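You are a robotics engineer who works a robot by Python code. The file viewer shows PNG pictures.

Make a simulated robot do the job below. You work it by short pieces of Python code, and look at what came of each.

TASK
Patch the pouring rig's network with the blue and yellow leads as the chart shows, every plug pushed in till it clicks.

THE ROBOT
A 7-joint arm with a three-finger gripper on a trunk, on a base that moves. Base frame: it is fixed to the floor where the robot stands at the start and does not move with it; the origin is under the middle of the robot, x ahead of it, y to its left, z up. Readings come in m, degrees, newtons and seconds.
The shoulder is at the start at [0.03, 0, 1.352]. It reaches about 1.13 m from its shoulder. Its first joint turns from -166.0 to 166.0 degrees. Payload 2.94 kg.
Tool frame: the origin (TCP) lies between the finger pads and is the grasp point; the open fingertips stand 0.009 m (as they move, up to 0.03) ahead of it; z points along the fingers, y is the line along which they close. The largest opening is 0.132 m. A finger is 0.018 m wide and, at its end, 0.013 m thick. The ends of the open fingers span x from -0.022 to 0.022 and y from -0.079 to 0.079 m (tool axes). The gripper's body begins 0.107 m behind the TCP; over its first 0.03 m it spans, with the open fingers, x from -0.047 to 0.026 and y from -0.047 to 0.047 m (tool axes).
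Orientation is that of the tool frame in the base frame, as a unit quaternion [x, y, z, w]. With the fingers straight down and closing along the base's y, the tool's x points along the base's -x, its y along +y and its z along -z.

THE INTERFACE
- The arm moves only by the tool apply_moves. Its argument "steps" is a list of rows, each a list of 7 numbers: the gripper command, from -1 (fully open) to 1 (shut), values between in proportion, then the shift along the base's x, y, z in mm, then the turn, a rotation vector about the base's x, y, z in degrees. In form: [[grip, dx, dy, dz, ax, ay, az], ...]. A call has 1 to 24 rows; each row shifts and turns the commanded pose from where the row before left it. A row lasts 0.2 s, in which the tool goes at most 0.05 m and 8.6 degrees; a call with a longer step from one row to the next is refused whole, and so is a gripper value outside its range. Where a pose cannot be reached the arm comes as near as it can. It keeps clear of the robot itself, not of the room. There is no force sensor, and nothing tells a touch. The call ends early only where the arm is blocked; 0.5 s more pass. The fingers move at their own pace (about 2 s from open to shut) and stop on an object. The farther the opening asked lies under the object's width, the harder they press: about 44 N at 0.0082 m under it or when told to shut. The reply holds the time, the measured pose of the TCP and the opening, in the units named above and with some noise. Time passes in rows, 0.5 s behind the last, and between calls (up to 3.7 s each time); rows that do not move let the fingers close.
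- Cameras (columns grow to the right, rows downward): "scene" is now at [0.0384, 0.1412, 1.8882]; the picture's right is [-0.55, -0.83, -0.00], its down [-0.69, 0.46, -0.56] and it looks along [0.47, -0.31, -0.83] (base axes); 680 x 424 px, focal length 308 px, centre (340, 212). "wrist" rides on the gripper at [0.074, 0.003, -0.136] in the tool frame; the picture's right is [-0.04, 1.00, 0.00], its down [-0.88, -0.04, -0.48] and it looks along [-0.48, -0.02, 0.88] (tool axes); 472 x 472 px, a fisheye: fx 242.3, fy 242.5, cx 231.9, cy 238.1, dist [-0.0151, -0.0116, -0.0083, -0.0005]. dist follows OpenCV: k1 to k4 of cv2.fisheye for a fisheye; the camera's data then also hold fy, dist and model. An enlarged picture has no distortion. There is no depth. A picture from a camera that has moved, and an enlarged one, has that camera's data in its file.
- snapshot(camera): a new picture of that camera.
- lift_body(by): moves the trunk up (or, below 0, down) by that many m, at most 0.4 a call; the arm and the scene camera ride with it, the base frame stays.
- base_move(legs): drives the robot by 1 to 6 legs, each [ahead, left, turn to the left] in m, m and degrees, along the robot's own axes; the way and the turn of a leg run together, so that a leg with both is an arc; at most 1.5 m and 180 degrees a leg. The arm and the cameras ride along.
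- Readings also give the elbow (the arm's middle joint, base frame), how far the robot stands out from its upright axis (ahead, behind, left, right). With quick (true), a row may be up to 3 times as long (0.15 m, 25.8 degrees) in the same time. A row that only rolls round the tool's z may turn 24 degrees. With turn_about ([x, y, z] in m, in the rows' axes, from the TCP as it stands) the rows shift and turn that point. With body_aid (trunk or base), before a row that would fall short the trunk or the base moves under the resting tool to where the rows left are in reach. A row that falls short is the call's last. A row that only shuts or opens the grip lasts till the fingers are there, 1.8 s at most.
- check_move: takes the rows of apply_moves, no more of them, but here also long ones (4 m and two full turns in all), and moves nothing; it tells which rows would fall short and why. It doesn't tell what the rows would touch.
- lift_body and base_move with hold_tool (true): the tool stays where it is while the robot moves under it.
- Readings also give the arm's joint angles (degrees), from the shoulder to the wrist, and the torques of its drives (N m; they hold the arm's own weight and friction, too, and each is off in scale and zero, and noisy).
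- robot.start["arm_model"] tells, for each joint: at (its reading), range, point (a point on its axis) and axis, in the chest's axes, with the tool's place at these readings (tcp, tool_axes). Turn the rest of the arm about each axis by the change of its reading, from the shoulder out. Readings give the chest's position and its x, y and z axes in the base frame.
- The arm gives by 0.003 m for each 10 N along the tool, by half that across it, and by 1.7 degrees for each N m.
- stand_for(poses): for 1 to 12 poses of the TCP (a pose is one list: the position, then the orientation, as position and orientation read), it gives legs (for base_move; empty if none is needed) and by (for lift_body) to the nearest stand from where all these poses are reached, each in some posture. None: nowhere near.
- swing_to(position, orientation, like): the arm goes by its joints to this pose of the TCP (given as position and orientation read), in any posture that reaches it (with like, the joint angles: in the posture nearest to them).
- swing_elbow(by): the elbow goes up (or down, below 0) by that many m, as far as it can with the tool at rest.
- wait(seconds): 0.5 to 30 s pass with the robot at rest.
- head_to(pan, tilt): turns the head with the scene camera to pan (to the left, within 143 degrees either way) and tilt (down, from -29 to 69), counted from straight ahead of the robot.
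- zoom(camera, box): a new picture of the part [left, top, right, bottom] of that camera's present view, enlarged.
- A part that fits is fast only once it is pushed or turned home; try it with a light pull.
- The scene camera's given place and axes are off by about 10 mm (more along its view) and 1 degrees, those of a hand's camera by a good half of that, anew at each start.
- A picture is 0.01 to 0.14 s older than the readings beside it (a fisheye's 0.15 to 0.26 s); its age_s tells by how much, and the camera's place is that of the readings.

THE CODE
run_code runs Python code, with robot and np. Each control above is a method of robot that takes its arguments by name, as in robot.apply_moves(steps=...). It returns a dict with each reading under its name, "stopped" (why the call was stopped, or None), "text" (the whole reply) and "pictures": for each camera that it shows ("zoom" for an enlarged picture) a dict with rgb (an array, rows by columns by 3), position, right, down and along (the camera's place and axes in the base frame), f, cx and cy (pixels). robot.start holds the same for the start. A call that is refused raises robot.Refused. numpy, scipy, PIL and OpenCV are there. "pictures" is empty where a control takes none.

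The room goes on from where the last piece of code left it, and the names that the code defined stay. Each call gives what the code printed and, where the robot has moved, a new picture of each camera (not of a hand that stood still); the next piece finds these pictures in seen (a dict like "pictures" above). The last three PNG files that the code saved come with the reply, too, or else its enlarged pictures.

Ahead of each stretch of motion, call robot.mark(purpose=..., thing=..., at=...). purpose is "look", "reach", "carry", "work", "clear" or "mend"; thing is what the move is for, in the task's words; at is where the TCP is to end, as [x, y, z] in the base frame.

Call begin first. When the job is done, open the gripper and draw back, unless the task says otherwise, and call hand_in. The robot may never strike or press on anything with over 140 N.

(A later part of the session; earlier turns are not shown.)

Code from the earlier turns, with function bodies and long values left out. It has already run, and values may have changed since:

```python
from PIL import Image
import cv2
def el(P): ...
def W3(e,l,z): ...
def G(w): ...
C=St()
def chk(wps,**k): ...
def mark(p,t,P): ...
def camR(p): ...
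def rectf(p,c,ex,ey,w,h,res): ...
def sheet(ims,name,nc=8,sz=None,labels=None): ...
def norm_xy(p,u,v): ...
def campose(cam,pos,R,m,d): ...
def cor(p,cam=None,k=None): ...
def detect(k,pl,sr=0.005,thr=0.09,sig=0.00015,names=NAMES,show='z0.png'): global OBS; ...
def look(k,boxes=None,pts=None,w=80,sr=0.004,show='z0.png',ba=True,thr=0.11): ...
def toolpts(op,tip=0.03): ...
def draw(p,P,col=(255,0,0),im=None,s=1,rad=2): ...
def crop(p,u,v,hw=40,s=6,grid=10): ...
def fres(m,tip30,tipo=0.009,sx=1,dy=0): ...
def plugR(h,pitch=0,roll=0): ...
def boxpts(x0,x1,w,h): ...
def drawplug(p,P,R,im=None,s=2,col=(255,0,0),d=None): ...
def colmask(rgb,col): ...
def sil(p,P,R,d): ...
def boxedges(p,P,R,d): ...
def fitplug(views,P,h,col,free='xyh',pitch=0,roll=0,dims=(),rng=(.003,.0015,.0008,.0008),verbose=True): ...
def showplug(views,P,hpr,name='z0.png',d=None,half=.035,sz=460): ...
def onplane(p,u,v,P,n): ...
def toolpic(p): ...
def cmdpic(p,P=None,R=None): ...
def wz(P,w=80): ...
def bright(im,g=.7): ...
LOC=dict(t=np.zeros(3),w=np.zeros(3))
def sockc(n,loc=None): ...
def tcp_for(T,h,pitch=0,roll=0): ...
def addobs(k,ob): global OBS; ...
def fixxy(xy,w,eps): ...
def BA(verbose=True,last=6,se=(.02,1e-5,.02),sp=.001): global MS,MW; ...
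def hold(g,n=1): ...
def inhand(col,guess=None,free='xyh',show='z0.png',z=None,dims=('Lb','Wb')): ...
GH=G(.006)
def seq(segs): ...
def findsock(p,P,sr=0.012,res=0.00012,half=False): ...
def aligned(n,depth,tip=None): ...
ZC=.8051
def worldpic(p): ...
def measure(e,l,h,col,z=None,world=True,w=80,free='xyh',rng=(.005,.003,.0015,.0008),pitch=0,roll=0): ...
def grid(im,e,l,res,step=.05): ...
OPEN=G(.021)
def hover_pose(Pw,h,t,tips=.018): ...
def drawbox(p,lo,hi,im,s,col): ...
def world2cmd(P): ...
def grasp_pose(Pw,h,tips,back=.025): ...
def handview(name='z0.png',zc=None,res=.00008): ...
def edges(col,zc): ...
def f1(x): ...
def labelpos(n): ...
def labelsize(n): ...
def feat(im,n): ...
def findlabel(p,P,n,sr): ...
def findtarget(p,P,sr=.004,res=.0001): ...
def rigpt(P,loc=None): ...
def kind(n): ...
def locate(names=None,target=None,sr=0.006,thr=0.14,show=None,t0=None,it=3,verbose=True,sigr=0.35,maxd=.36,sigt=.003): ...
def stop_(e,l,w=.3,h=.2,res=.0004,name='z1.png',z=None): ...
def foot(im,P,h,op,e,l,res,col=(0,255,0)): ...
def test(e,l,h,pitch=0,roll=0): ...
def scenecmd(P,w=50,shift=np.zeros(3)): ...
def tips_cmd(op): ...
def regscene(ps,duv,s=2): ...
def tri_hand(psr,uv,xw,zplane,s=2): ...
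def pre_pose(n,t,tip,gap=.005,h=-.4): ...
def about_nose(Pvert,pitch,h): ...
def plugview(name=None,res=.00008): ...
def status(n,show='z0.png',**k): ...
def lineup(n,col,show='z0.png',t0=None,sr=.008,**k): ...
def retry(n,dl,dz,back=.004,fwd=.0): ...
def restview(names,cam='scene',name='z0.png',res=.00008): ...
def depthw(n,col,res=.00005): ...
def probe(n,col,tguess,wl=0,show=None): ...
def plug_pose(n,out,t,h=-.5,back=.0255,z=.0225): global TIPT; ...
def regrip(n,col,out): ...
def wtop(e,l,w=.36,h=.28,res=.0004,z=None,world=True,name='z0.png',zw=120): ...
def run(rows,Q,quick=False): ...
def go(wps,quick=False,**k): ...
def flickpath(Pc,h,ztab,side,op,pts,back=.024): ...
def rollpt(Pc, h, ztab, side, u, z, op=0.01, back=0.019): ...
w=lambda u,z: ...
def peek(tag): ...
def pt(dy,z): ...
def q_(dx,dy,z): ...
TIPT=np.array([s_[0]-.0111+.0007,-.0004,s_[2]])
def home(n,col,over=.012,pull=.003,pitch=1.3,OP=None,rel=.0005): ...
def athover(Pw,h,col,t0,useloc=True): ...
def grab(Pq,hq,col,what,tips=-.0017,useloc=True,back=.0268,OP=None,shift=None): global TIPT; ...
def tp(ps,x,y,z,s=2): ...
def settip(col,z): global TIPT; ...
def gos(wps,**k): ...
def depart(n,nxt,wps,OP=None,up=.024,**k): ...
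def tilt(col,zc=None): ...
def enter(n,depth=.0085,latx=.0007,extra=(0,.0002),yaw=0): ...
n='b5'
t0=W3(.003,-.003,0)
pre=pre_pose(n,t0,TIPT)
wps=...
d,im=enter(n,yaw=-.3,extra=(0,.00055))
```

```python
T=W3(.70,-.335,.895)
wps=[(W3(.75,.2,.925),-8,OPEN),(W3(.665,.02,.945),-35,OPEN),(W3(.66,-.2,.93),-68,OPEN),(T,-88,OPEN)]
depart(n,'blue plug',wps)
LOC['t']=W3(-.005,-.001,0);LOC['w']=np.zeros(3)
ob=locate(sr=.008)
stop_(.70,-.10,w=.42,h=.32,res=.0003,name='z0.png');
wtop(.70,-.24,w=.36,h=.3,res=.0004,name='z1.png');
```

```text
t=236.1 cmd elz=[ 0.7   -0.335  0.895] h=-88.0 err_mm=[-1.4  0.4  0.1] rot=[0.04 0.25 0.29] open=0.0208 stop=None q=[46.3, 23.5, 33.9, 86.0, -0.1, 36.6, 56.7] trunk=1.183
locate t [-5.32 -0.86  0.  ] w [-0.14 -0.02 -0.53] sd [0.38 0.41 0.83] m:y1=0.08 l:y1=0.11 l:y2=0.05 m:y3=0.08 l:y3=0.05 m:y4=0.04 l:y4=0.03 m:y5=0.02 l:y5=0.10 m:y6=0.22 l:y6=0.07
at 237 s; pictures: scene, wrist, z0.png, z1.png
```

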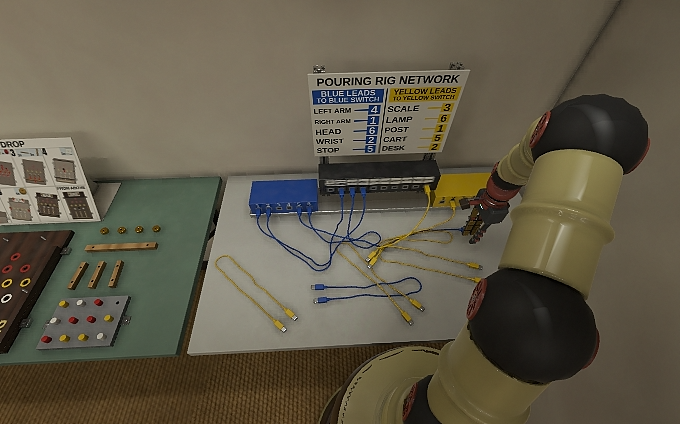

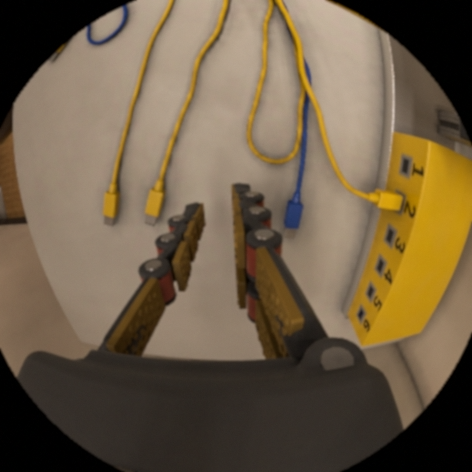

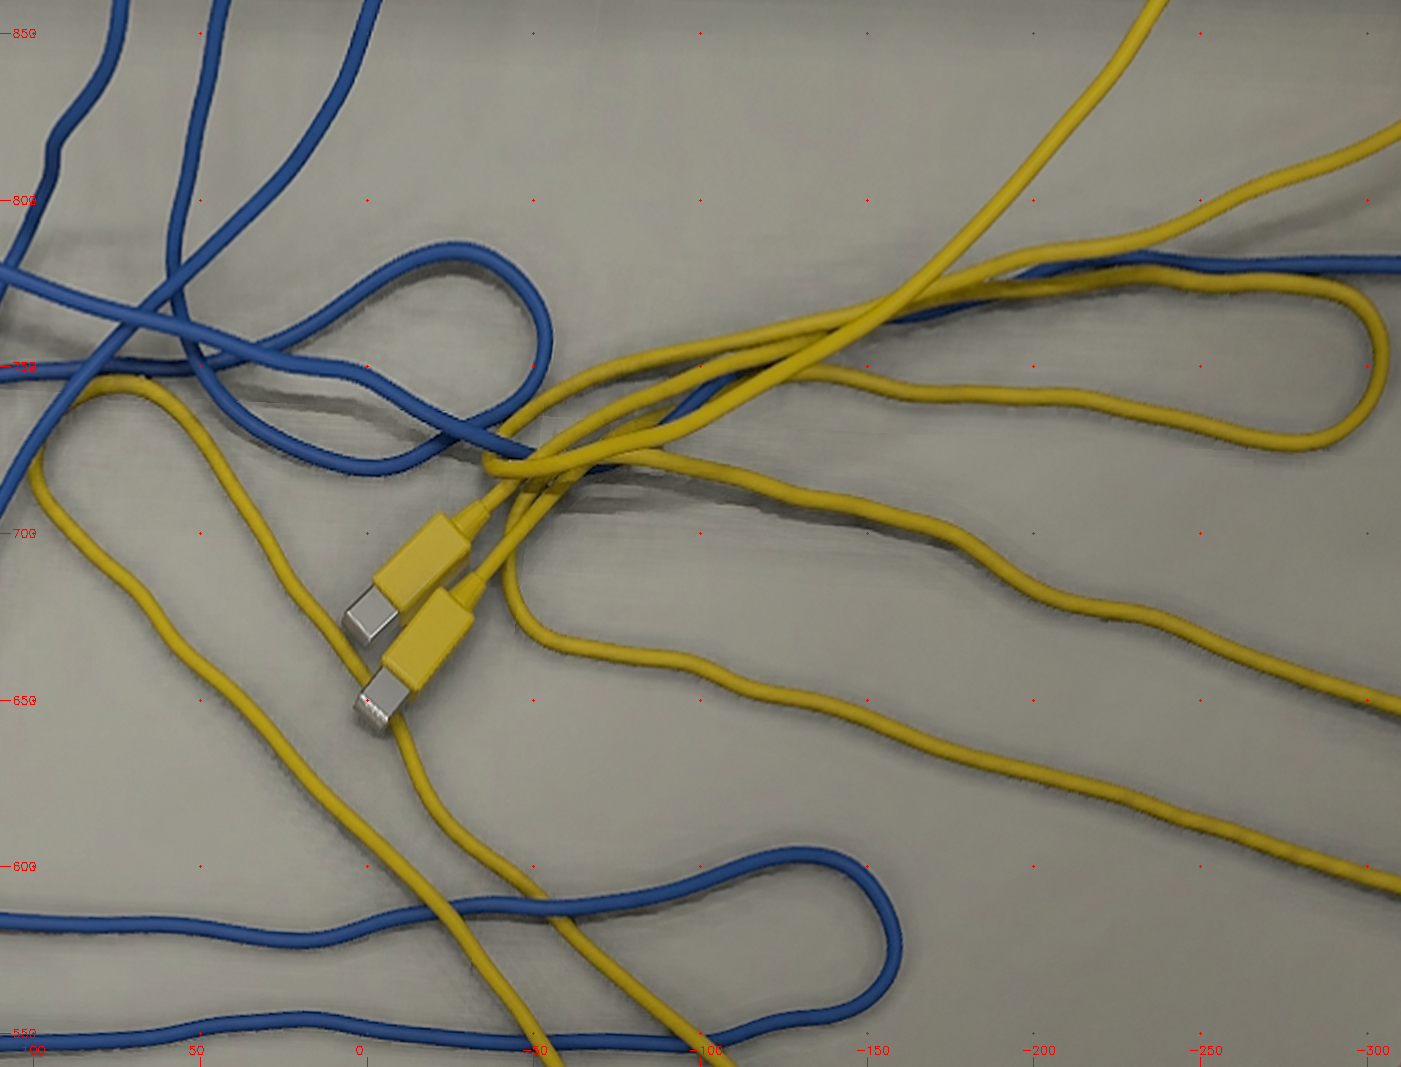

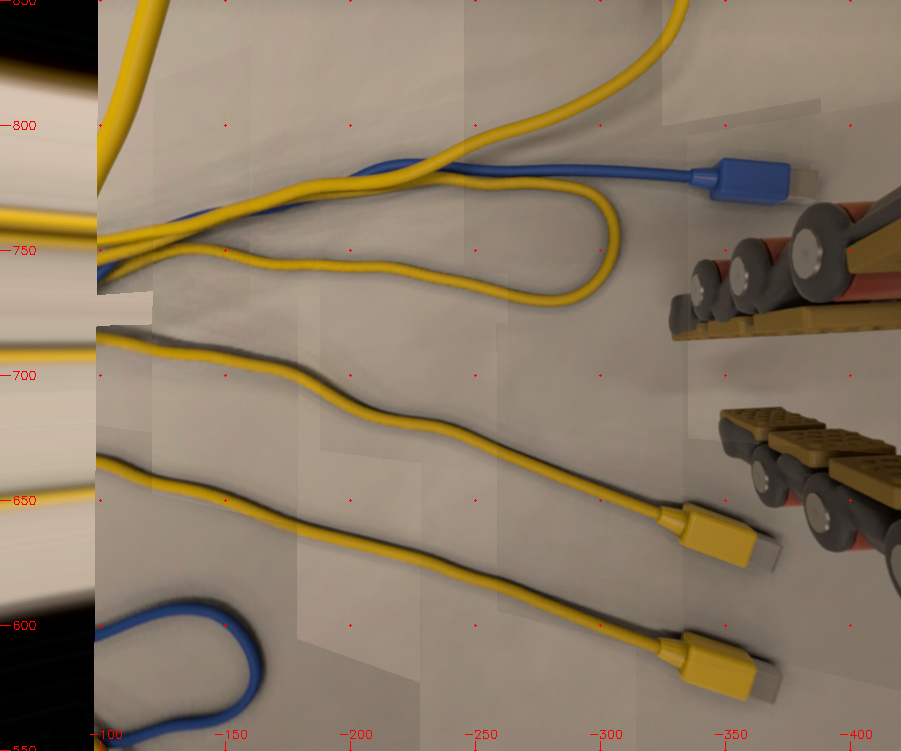

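```python
ps=scenecmd(W3(.72,-.075,.815),40)
Image.fromarray(bright(ps['rgb'],.8)).resize((1360,848),Image.LANCZOS).save('z0.png')
ps=scenecmd(W3(.68,-.015,.81),28)
Image.fromarray(bright(ps['rgb'],.8)).resize((1020,636),Image.LANCZOS).save('z1.png')
ps=scenecmd(W3(.76,-.17,.81),44)
Image.fromarray(bright(ps['rgb'],.8)).resize((1360,848),Image.LANCZOS).save('z2.png')
```

```text
at 237 s; pictures: z0.png, z1.png, z2.png
```

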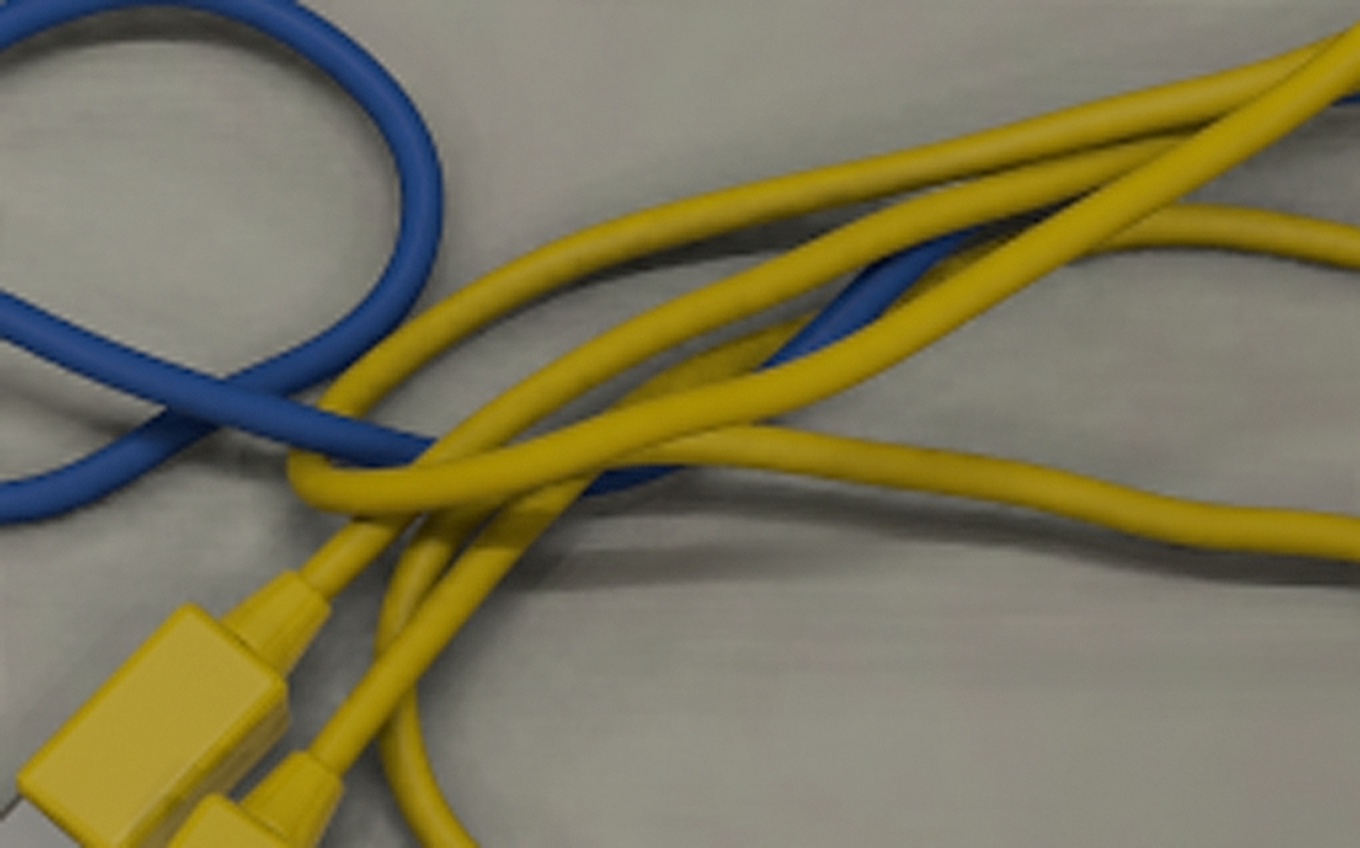

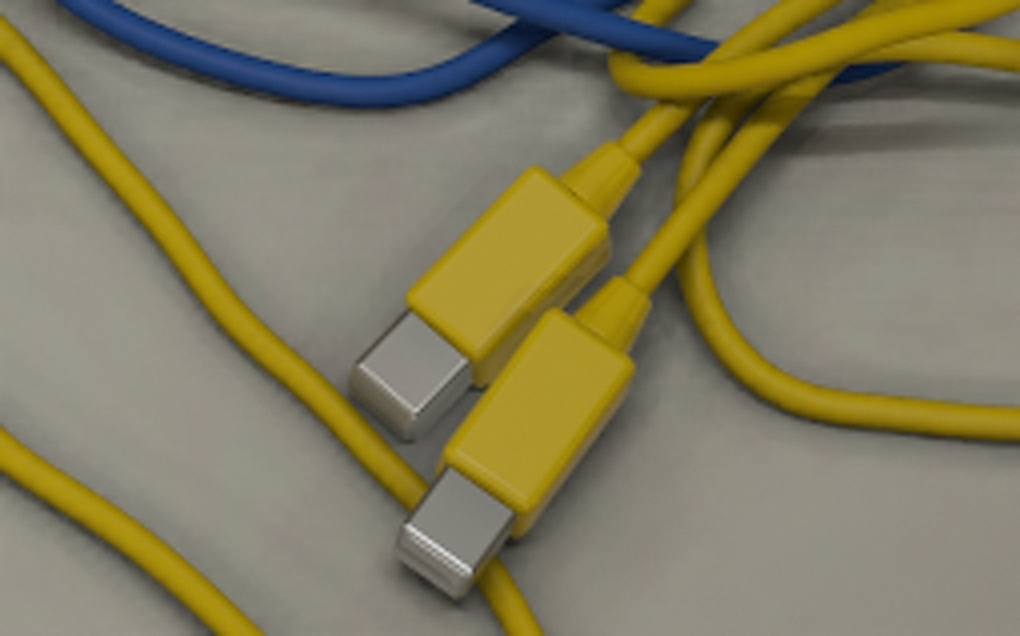

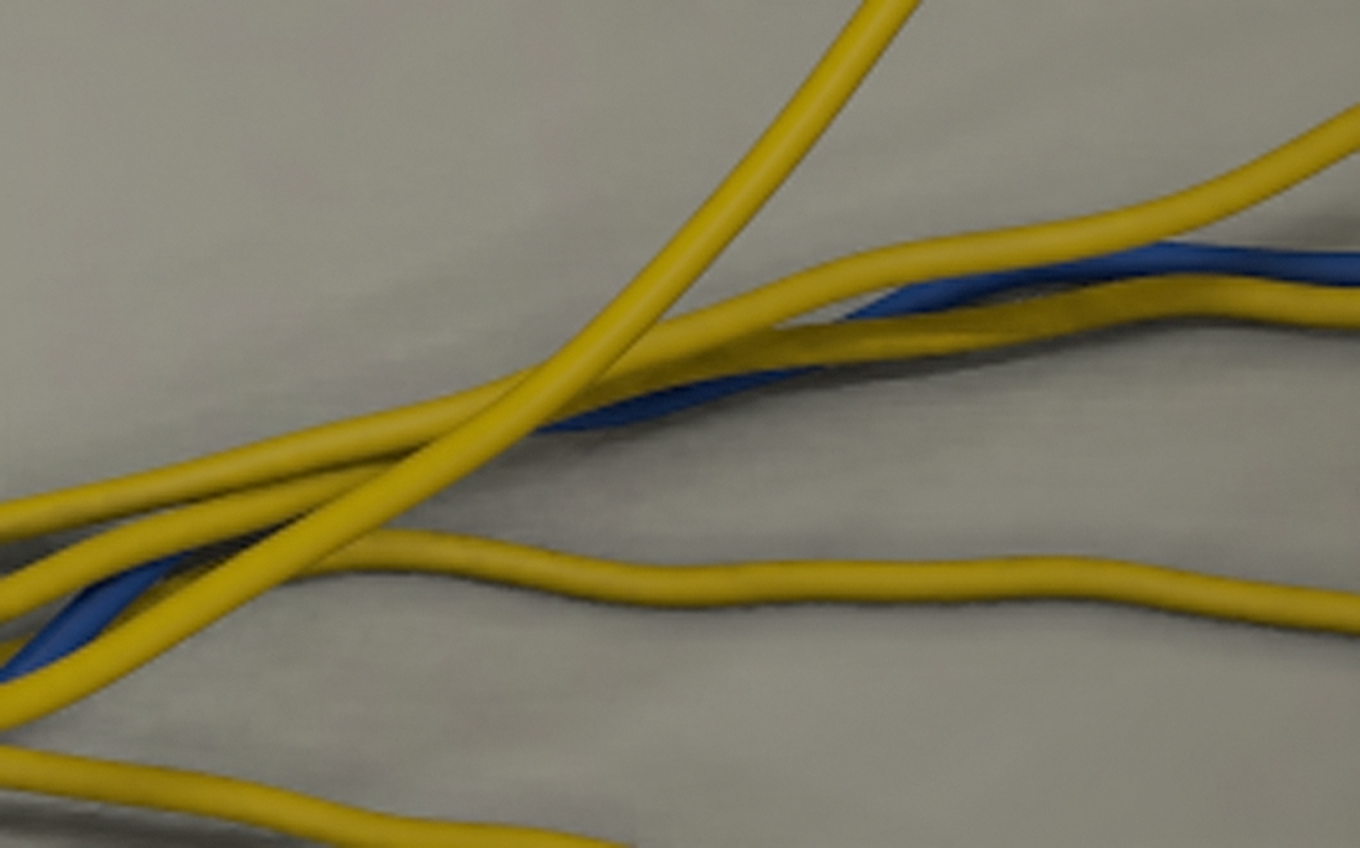

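```python
Pq,hq,im=measure(.777,-.374,-91,'b',w=80)
Pw=Pq.copy();h=hq[0];t0=LOC['t'].copy()
Hp=hover_pose(Pw,h,t0,tips=.016)
mark('reach','blue plug',Hp)
gos([(Hp+W3(-.012,.001,.016),h+.5,OPEN),(Hp,h,OPEN)],vmax=.03)
Pq,hq=athover(Pw,h,'b',t0)
```

```text
plug elz [ 775.9 -373.   805.1] h,p,r [-95.3   0.    0. ] {} n [107] inl 104
t=239.0 cmd elz=[ 0.7732 -0.3462  0.8444] h=-95.3 err_mm=[-1.5  0.7  1.7] rot=[-0.1   0.24  0.33] open=0.0208 stop=None q=[43.7, 37.1, 29.0, 75.2, -0.2, 38.6, 66.6] trunk=1.1822
locate t [-5.36 -2.17 -0.79] w [ 0.04  0.24 -0.59] sd [0.15 0.13 0.47] m:y1=0.06 l:y1=0.15 l:y2=0.02 m:y3=0.07 l:y3=0.07 m:y4=0.03 l:y4=0.04 m:y5=0.10 l:y5=0.11
plug elz [ 776.6 -372.7  805.1] h,p,r [-95.2   0.    0. ] {} n [106] inl 104
plug in tool [-28.8   0.3  40.1]
at 240 s; pictures: scene, wrist, z0.png
```

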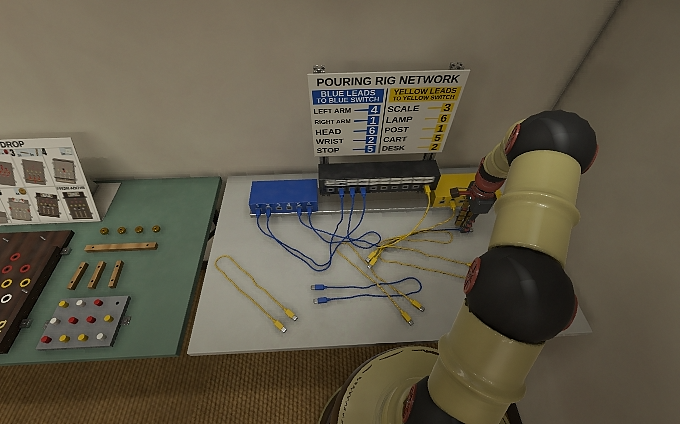

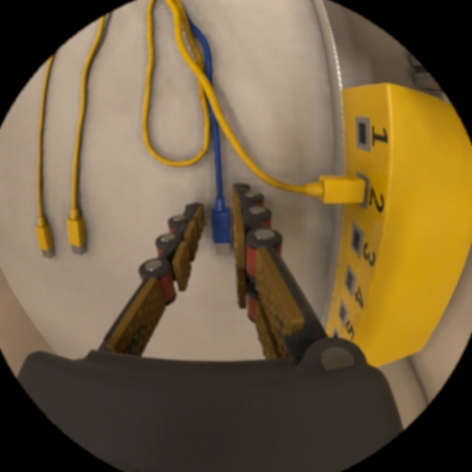

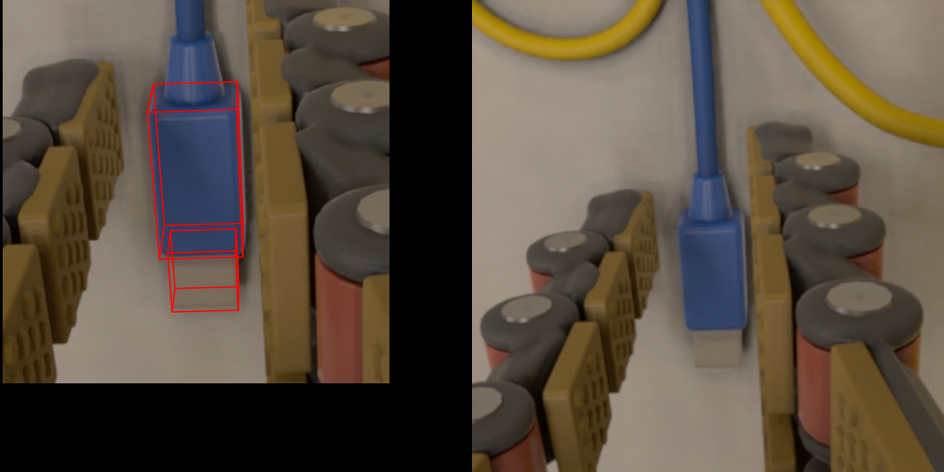

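```python
grab(Pq,hq,'b','blue plug',tips=0,useloc=True,back=.0278);
yw,rl=tilt('b')
n='STOP';t0=W3(-.0005,-.003,0)
pre=pre_pose(n,t0,TIPT)
wps=[(C.P+W3(-.006,.006,.03),C.h+3,GH),(W3(.71,-.27,.905),-76,GH),(W3(.675,-.15,.94),-48,GH),(W3(.71,-.055,.958),-18,GH),(pre+W3(-.04,-.002,0),-3,GH),(pre,-.4,GH)]
chk(wps)
```

```text
t=241.9 cmd elz=[ 0.7736 -0.3472  0.8276] h=-95.8 err_mm=[-1.5  3.3  0.9] rot=[-0.03  0.32  0.34] open=0.0147 stop=None q=[43.7, 38.8, 29.4, 74.2, -0.2, 37.7, 67.1] trunk=1.1822
[0.33, -31.39, -22.76, -9.23, -0.07, 0.3, 0.08]
locate t [-5.88 -2.79 -0.48] w [-0.04  0.2  -0.63] sd [0.17 0.13 0.44] m:y1=0.07 l:y1=0.12 l:y2=0.03 m:y3=0.05 l:y3=0.08 m:y4=0.02 l:y4=0.05 m:y5=0.06
plug in tool by sockets [-28.4993  -0.3676  22.943 ]
held: front x -28.60  side y -7.16 -7.18  nose end x -39.90 nose side y -6.05
TIPT [-40.1964  -0.4     23.4   ]
in hand: yaw 0.0  front slope -0.2  roll -0.3
15 rows: every row is in reach
at 242 s; pictures: scene, wrist, z1.png
```

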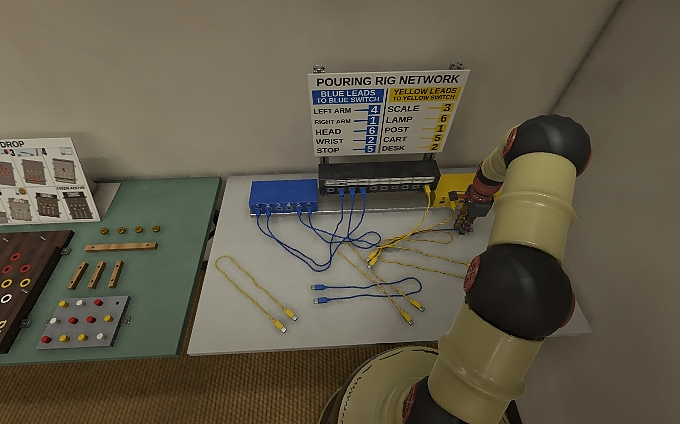

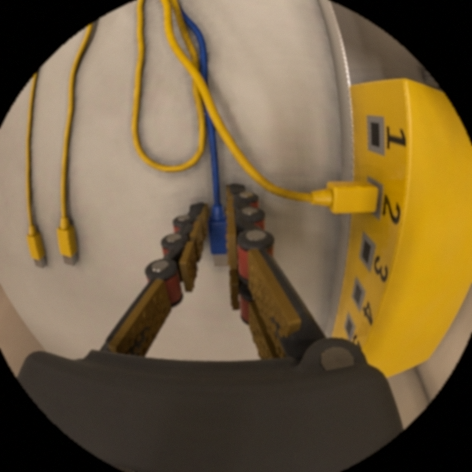

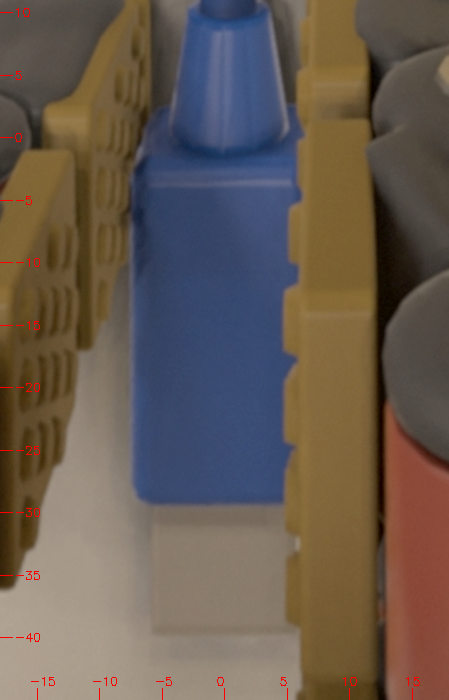

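```python
mark('carry','blue plug to STOP socket',pre)
gos(wps,vmax=.03)
lineup(n,'b',t0=t0);yw,rl=tilt('b');print(C.r['joint torques'])
```

```text
t=246.7 cmd elz=[ 0.827  -0.0333  0.9608] h=-0.4 err_mm=[-1.6  2.7  0. ] rot=[-0.34 -0.04  0.2 ] open=0.0147 stop=None q=[14.9, 24.7, 27.4, 82.2, -0.3, 45.5, 0.6] trunk=1.1827
locate t [-0.22 -2.93 -0.02] w [-0.05 -0.05 -0.64] sd [0.1  0.29 0.2 ] m:LEFT=0.26 l:LEFT=0.09 l:RIGH=0.17 l:HEAD=0.24 m:STOP=1.50 m:POST=0.12 l:POST=0.09 m:CART=0.09 l:CART=0.12
held: front x -28.56  side y -7.31 -7.23  nose end x -39.96 nose side y -6.15
socket in tool [-45.53  -0.82  23.38]  miss (ahead, left, up) mm [ 5.33 -0.46  0.02]
in hand: yaw -0.7  front slope 0.2  roll -0.8
[0.18, -28.79, -23.68, -10.66, 0.0, 0.09, 0.08]
at 247 s; pictures: scene, wrist, z2.png, z0.png
```

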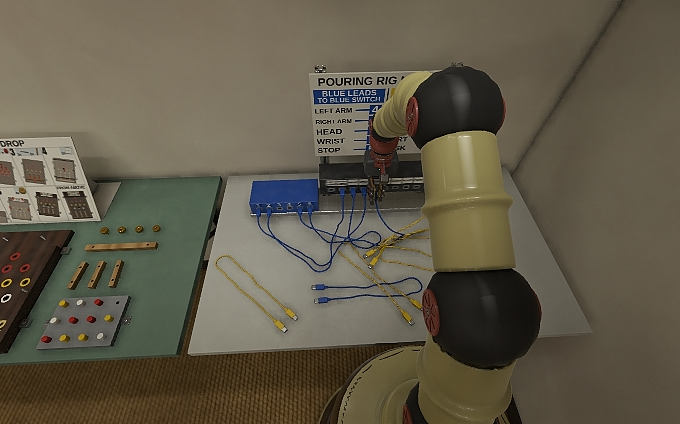

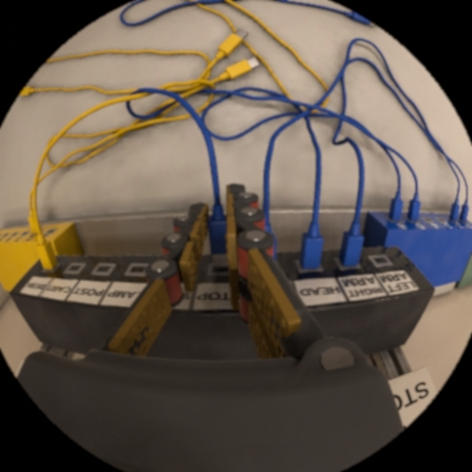

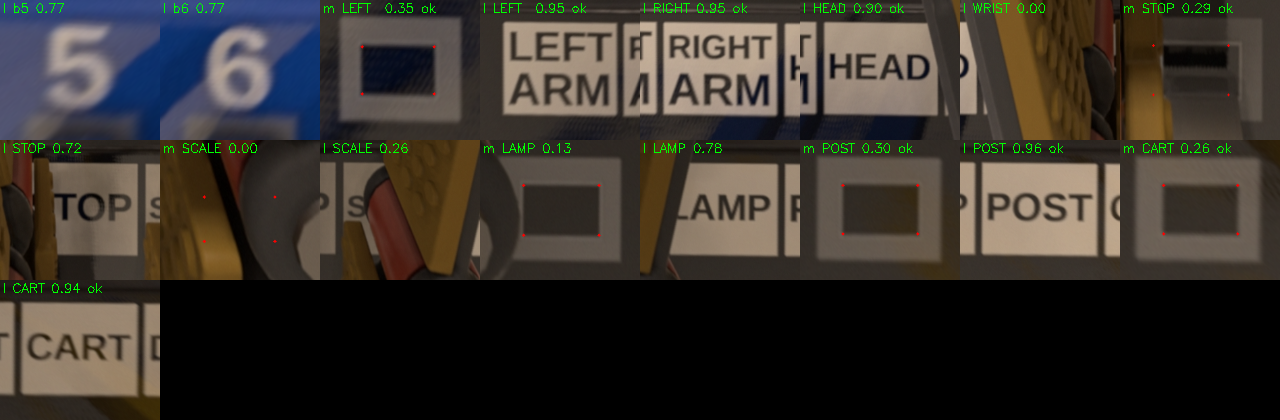

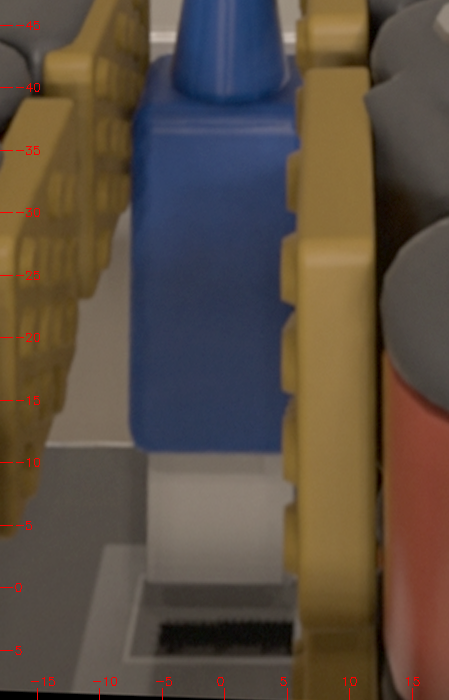

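```python
def status(n,show='z0.png',**k):
    t_,w_=LOC['t'].copy(),LOC['w'].copy()
    for sr in (k.pop('sr',.01),.016):
        LOC['t'],LOC['w']=t_.copy(),w_.copy()
        ob=locate(target=None,show=None,verbose=False,sr=sr,**k)
        if ob and len(ob)>=3: break
    s_=C.R.T@(sockc(n)-C.P);m=el(C.R@(s_-TIPT))*1000;print('t',np.round(el(LOC['t'])*1000,1),'sd',np.round(LOC['sd'],2),'nose depth %.2f  socket left %.2f up %.2f'%(-m[0],m[1],m[2]))
    return -m[0],plugview(show)
d,im=enter(n,yaw=-.5,extra=(-.0001,.0002))
if d>2.8 and LOC['sd'][0]<2: ok=home(n,'b')
```

```text
t=248.6 cmd elz=[ 0.8408 -0.0345  0.961 ] h=-0.2 err_mm=[-3.6  3.7  0.7] rot=[-0.17  0.44 -0.01] open=0.0147 stop=None q=[15.0, 26.7, 26.5, 79.8, -0.3, 47.2, 0.4] trunk=1.1816
[0.55, -29.06, -25.83, -14.18, -0.11, -2.17, 0.17]
t [ 3.1 -3.8 -0.8] sd [0.08 0.15 0.14] nose depth 5.08  socket left -0.02 up -0.83
t=249.5 cmd elz=[ 0.8546 -0.0344  0.9603] h=-0.2 err_mm=[-12.8   3.7   0.5] rot=[-0.4   1.71  0.21] open=0.0147 stop=None q=[14.9, 28.3, 25.9, 78.1, -0.5, 48.0, 0.5] trunk=1.1816
t [10.9 -3.8 -0.8] sd [0.09 0.15 0.12] nose depth 11.01  socket left 0.02 up -0.73
   force ~27.1 N  j4 -23.3 j5 0.05  body front -0.57 mm  pitch -0.33
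t=250.3 cmd elz=[ 0.8401 -0.0344  0.961 ] h=-0.2 err_mm=[ 0.9  2.6 -1.1] rot=[-0.36  0.07  0.33] open=0.0147 stop=None q=[15.1, 26.8, 26.4, 79.6, -0.3, 47.0, 0.0] trunk=1.1824
t [-3.7 -3.5  0.6] sd [0.07 0.15 0.14] nose depth 11.26  socket left -0.03 up 0.39
   force ~-0.9 N  j4 -11.0 j5 -0.19  body front -0.83 mm  pitch -0.05
t=251.4 cmd elz=[ 0.8436 -0.0344  0.961 ] h=-0.2 err_mm=[-0.5  1.7  0.5] rot=[-0.13  0.1  -0.01] open=0.0211 stop=None q=[15.2, 27.1, 26.3, 79.3, -0.2, 47.2, 0.3] trunk=1.1822
t [-1.4 -2.4 -0.7] sd [0.08 0.17 0.14] nose depth 12.49  socket left 1.39 up -0.90
   force ~0.3 N  j4 -10.8 j5 -0.04  body front -0.86 mm  pitch 0.00
at 251 s; pictures: scene, wrist, z0.png
```

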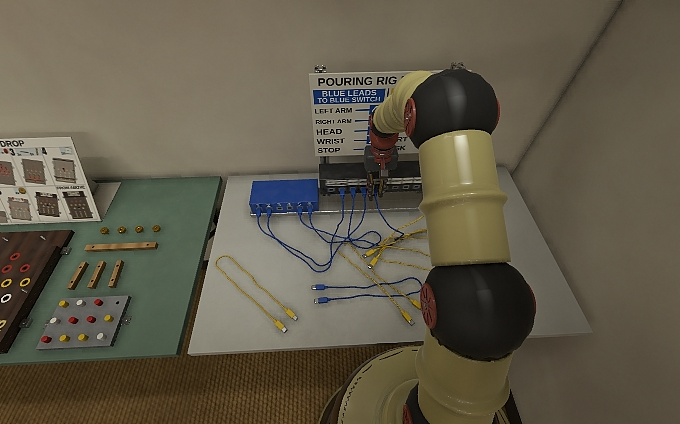

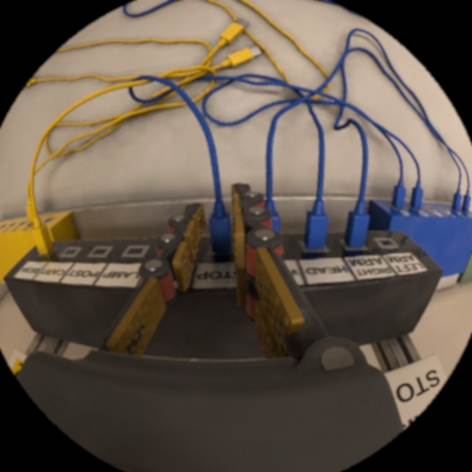

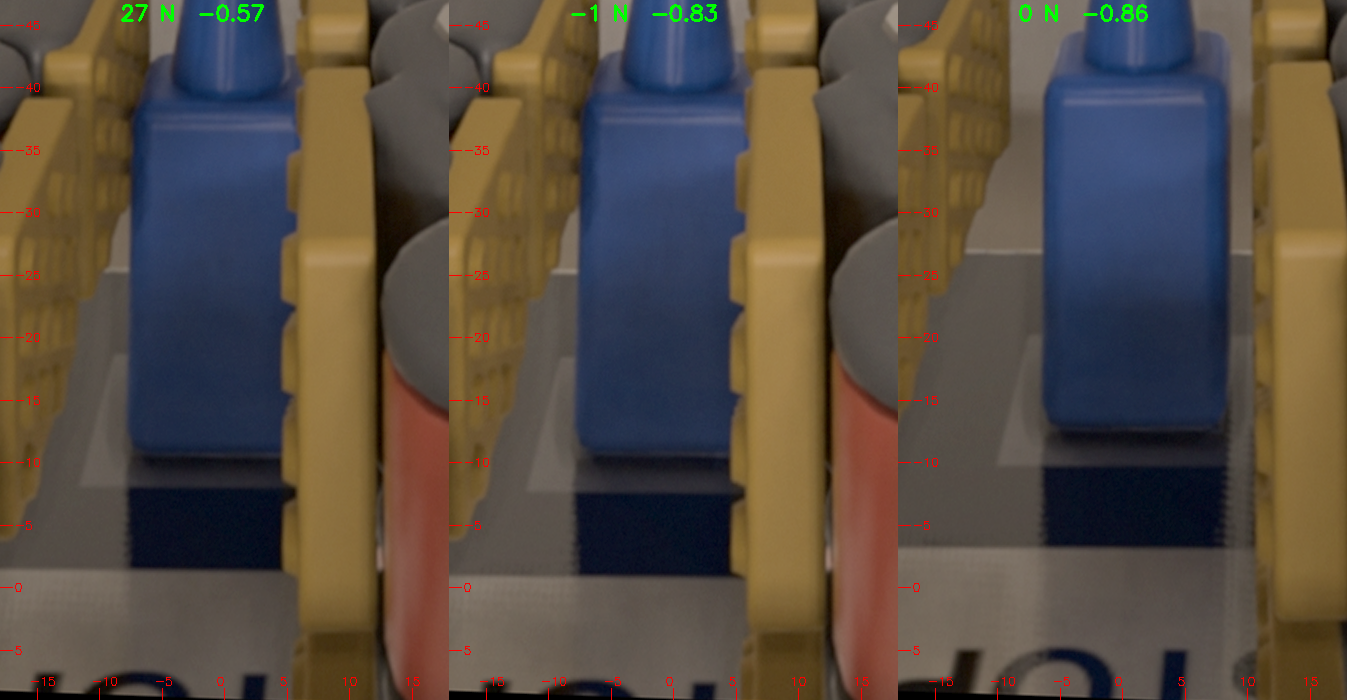

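```python
wtop(.70,-.12,w=.44,h=.24,res=.00035,name='z0.png',zw=90);
stop_(.66,-.02,w=.3,h=.26,res=.0003,name='z1.png');
```

```text
at 251 s; pictures: z0.png, z1.png
```

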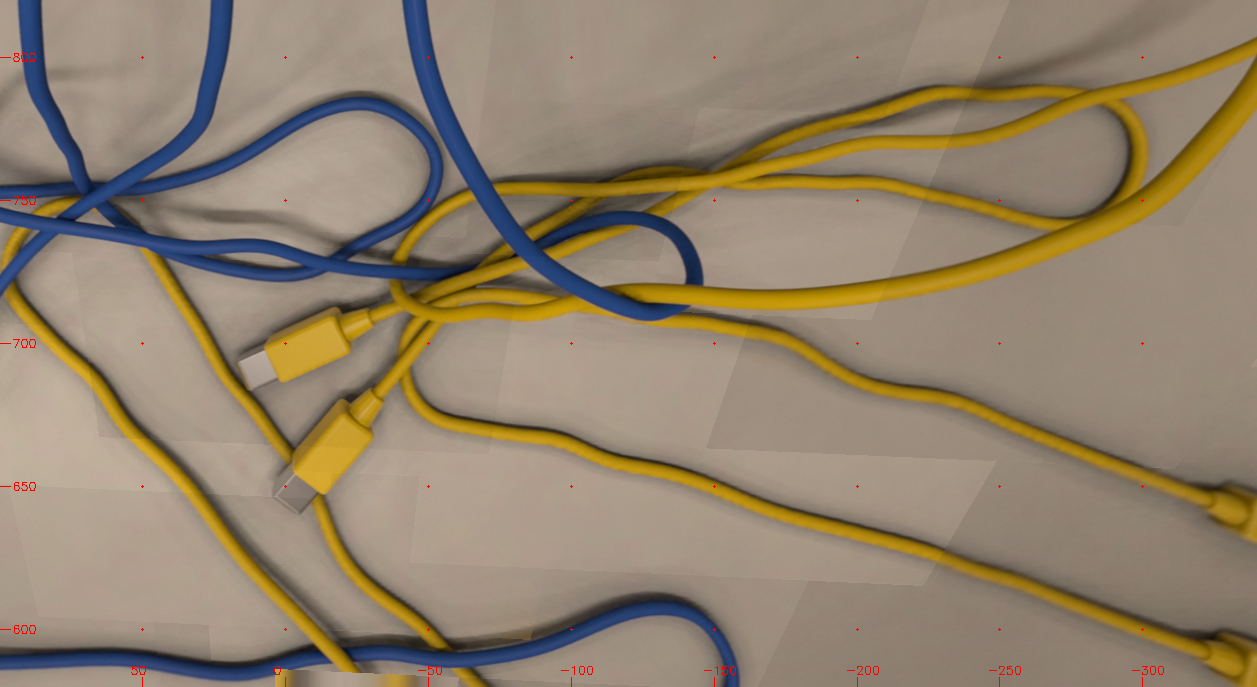

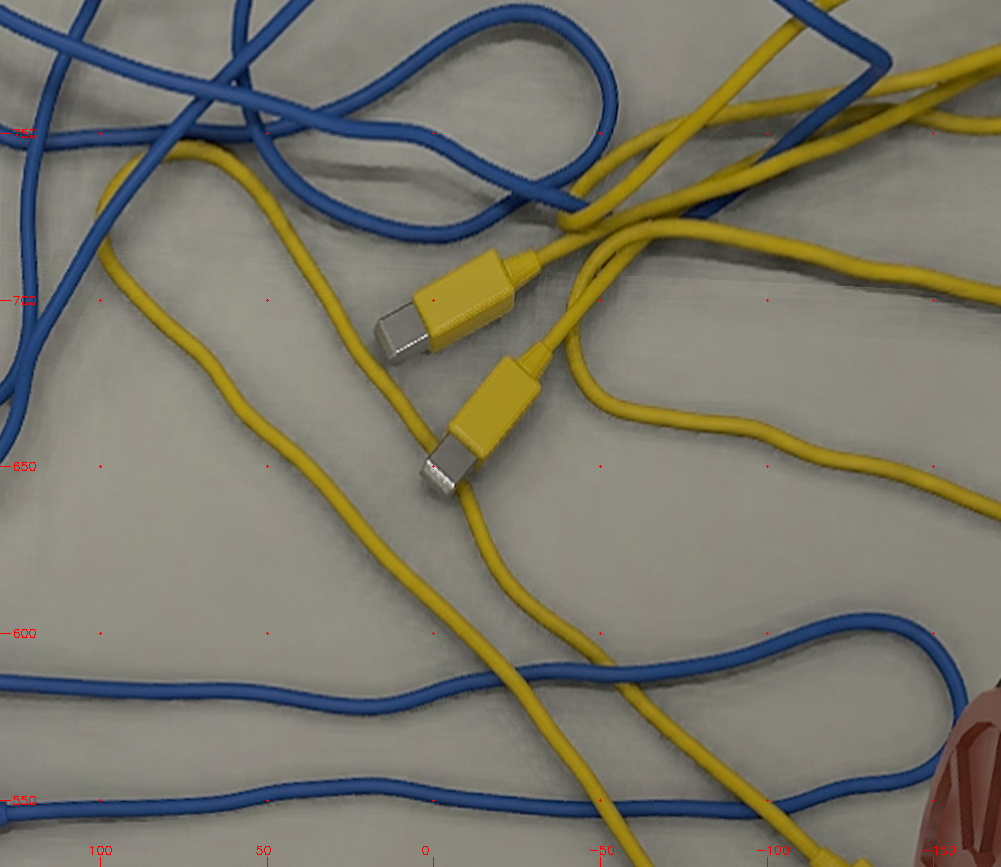

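```python
def twoview(e,l,h,col,z=None,free='xyzhpr',name='z0.png',**k):
    P=W3(e,l,ZC if z is None else z);c_=P-plugR(h)[:,0]*.008
    pw=worldpic(wz(c_+LOC['t'],80));ps=scenecmd(c_,34)
    Pq,hq,_=fitplug([pw,ps],P,h,col,free='xyzh',rng=(.004,.002),**k)
    Pq,hq,_=fitplug([pw,ps],Pq,hq[0],col,free=free,rng=(.002,.0012,.0008,.0008),**k)
    return Pq,hq,showplug([pw,ps],Pq,hq,None,sz=460)
P2,h2,i2=twoview(.657,-.009,140,'y',z=ZC+.002)
P1,h1,i1=twoview(.693,.002,115,'y',z=ZC)
sheet(i2+i1,'z0.png',nc=2)
```

```text
plug elz [654.6  -8.  807.8] h,p,r [140.2   0.    0. ] {} n [103, 91] inl 56
plug elz [654.3  -7.7 806.2] h,p,r [140.   -3.2  -7.4] {} n [97, 81] inl 156
plug elz [693.4   3.3 805.4] h,p,r [117.   0.   0.] {} n [105, 109] inl 75
plug elz [693.3   3.3 804.2] h,p,r [115.9  -7.8  10.3] {} n [96, 94] inl 168
at 251 s; pictures: z0.png
```

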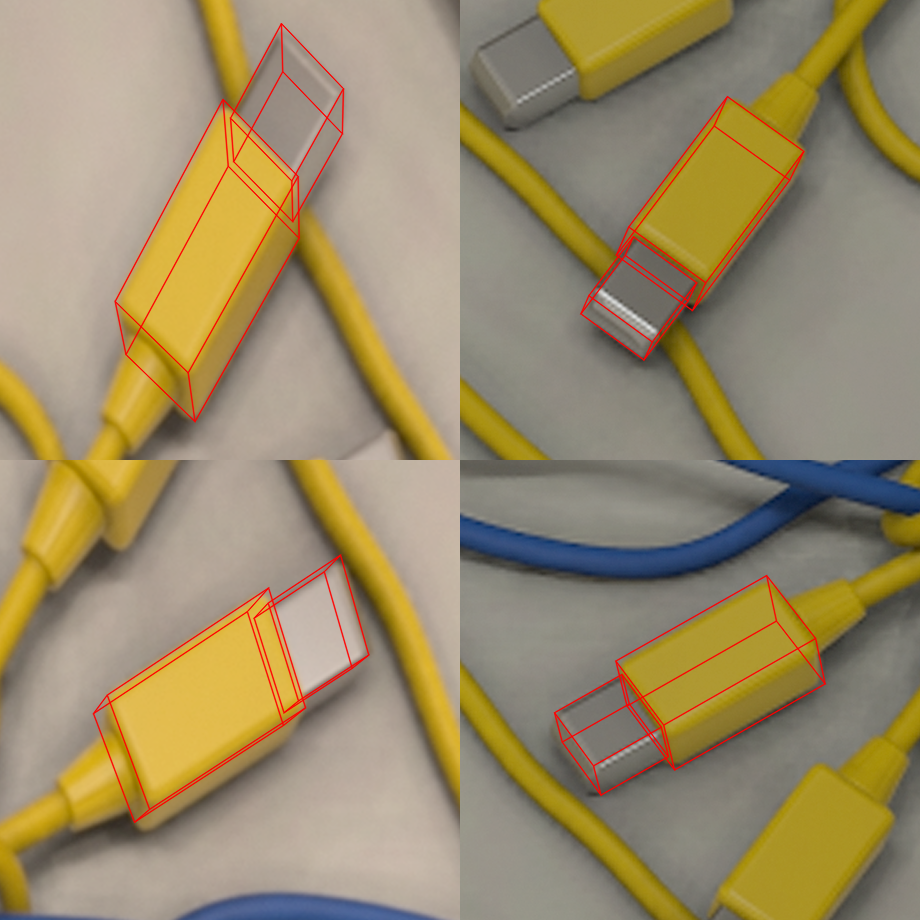

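```python
def twoview(e,l,h,col,z=None,world=True,w=80,**k):
    P=W3(e,l,ZC if z is None else z);c_=P-plugR(h)[:,0]*.008
    pw=worldpic(wz(c_+LOC['t'],w));ps=scenecmd(c_,34);hq=np.array([h,k.get('pitch',0),k.get('roll',0)]);Pq=P
    for it in range(4):
        rg=(.004,.002,.001) if it==0 else (.0012,.0008)
        Pq,_,_=fitplug([pw],Pq,hq[0],col,free='xy',pitch=hq[1],roll=hq[2],rng=rg,verbose=False)
        Ps,_,_=fitplug([ps],Pq,hq[0],col,free='xy',pitch=hq[1],roll=hq[2],rng=rg,verbose=False)
        ps['position']=ps['position']+Pq-Ps
        Pq,hq,_=fitplug([pw,ps],Pq,hq[0],col,free='xyhpr',pitch=hq[1],roll=hq[2],rng=(.0012,.0008),verbose=it==3)
    return Pq,hq,showplug([pw,ps],Pq,hq,None,sz=460)
P2,h2,i2=twoview(.655,-.008,140,'y',z=ZC+.0025)
P1,h1,i1=twoview(.693,.003,116,'y',z=ZC+.001)
sheet(i2+i1,'z1.png',nc=2)
OP19=G(.019)
Pw=P2.copy();h=h2[0];t0=W3(-.001,-.002,0)
Hp=hover_pose(Pw,h,t0,tips=.022)
wps=[(W3(.76,-.028,.985),32,OPEN),(W3(.69,-.022,.93),90,G(.024)),(Hp+W3(-.002,.002,.02),h-12,G(.024)),(Hp,h,OP19)]
wps=[(P_,h_,OPEN) for P_,h_,_ in wps]
chk([(C.P+W3(-.004,0,.024),C.h,OPEN)]+wps)
depart(n,'yellow plug',wps,wmax=12,quick=True)
Pq,hq=athover(Pw,h,'y',t0,useloc=False)
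```

```text
plug elz [654.5  -7.6 807.6] h,p,r [139.9   0.8  -7.9] {} n [96, 93] inl 167
plug elz [693.9   3.7 806.1] h,p,r [118.4  -1.8   4.7] {} n [65, 91] inl 128
20 rows: every row is in reach
t=254.7 cmd elz=[ 0.6747 -0.0275  0.8504] h=139.9 err_mm=[-0.6  1.4  0.4] rot=[-0.05 -0.22  0.31] open=0.0211 stop=None q=[14.3, 15.7, 41.1, 100.5, -0.1, 22.3, -139.2] trunk=1.1838
plug elz [653.3  -6.5 807.6] h,p,r [140.1   0.    0. ] {} n [89] inl 74
plug in tool [-29.4  -0.1  42.8]
at 255 s; pictures: scene, wrist, z1.png, z0.png
```

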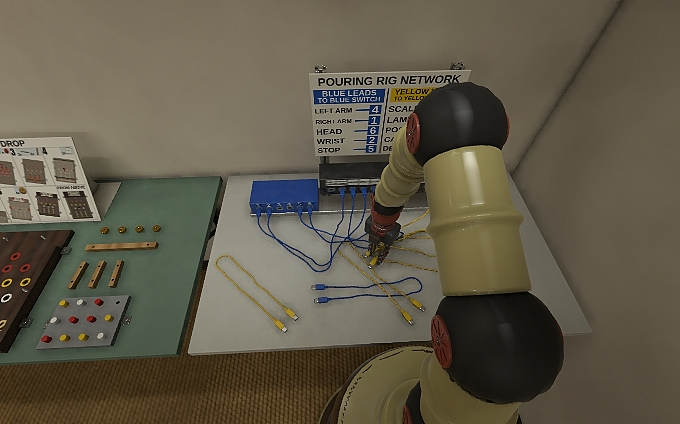

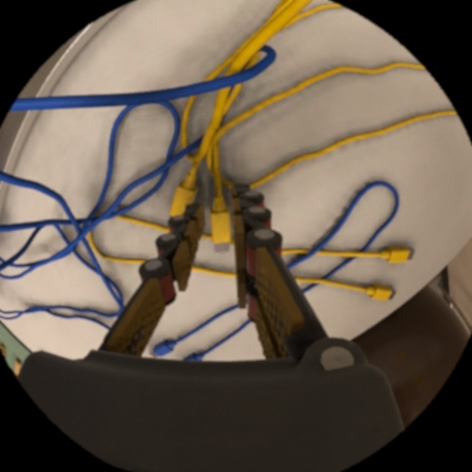

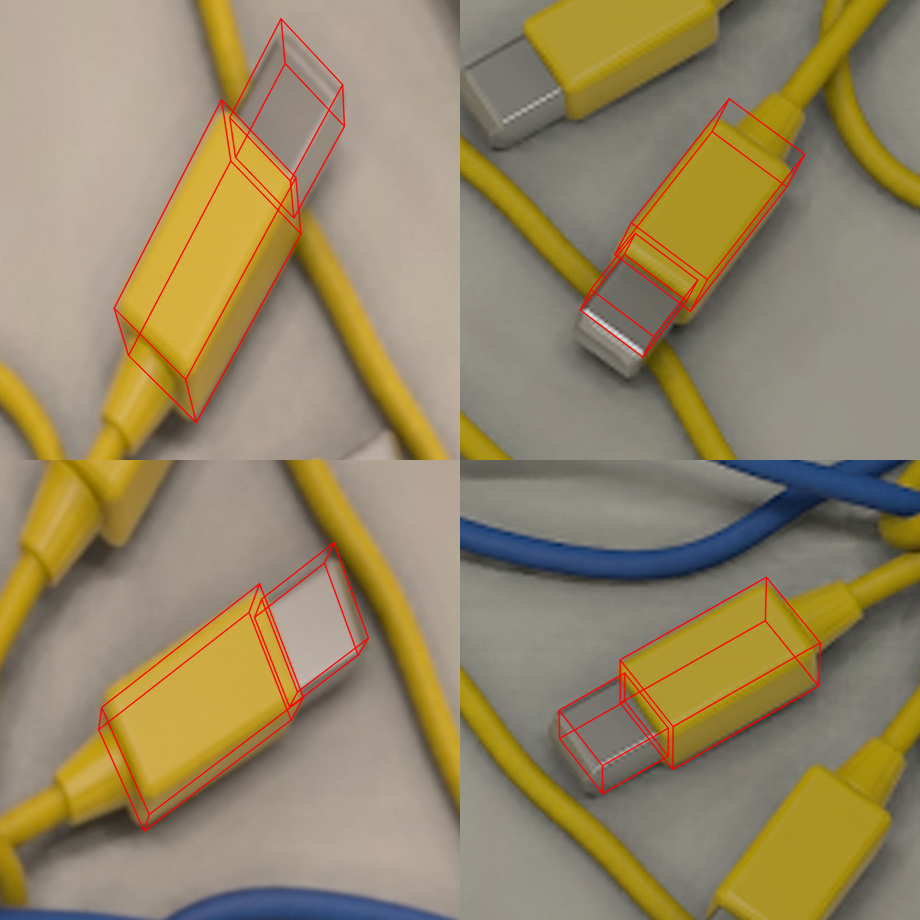

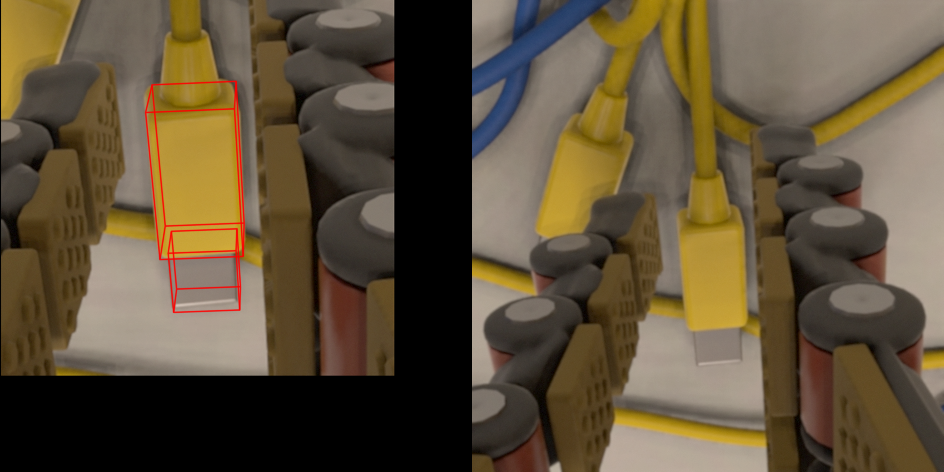

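```python
def clearview(ztop,name='z0.png',res=.00012,dy=0,dx=0,op=.021):
    """rectified on the plane ztop (cmd z); outlines of the fingertips, shifted by dx, dy"""
    c_=C.P.copy();c_[2]=ztop;p=wz(c_,130);im=np.ascontiguousarray(bright(rectf(p,c_,C.R[:,1],-C.R[:,0],.084,.096,res)[0]));H,Wd=im.shape[:2]
    def uv(x,y): return (int(Wd/2+(y+dy)/res),int(H/2-(x+dx)/res))
    for x0,x1,y0,y1 in((-.009,.009,-op/2-.013,-op/2),(-.022,-.004,op/2,op/2+.013),(.004,.022,op/2,op/2+.013)): cv2.rectangle(im,uv(x0,y0),uv(x1,y1),(255,0,0),1)
    if name: Image.fromarray(im).save(name)
    return im
a=clearview(ZC+.005,None,dy=.001,dx=-.0016);b=clearview(ZC-.002,None,dy=.001,dx=-.0016);sheet([a,b],'z0.png')
```

```text
at 255 s; pictures: z0.png
```

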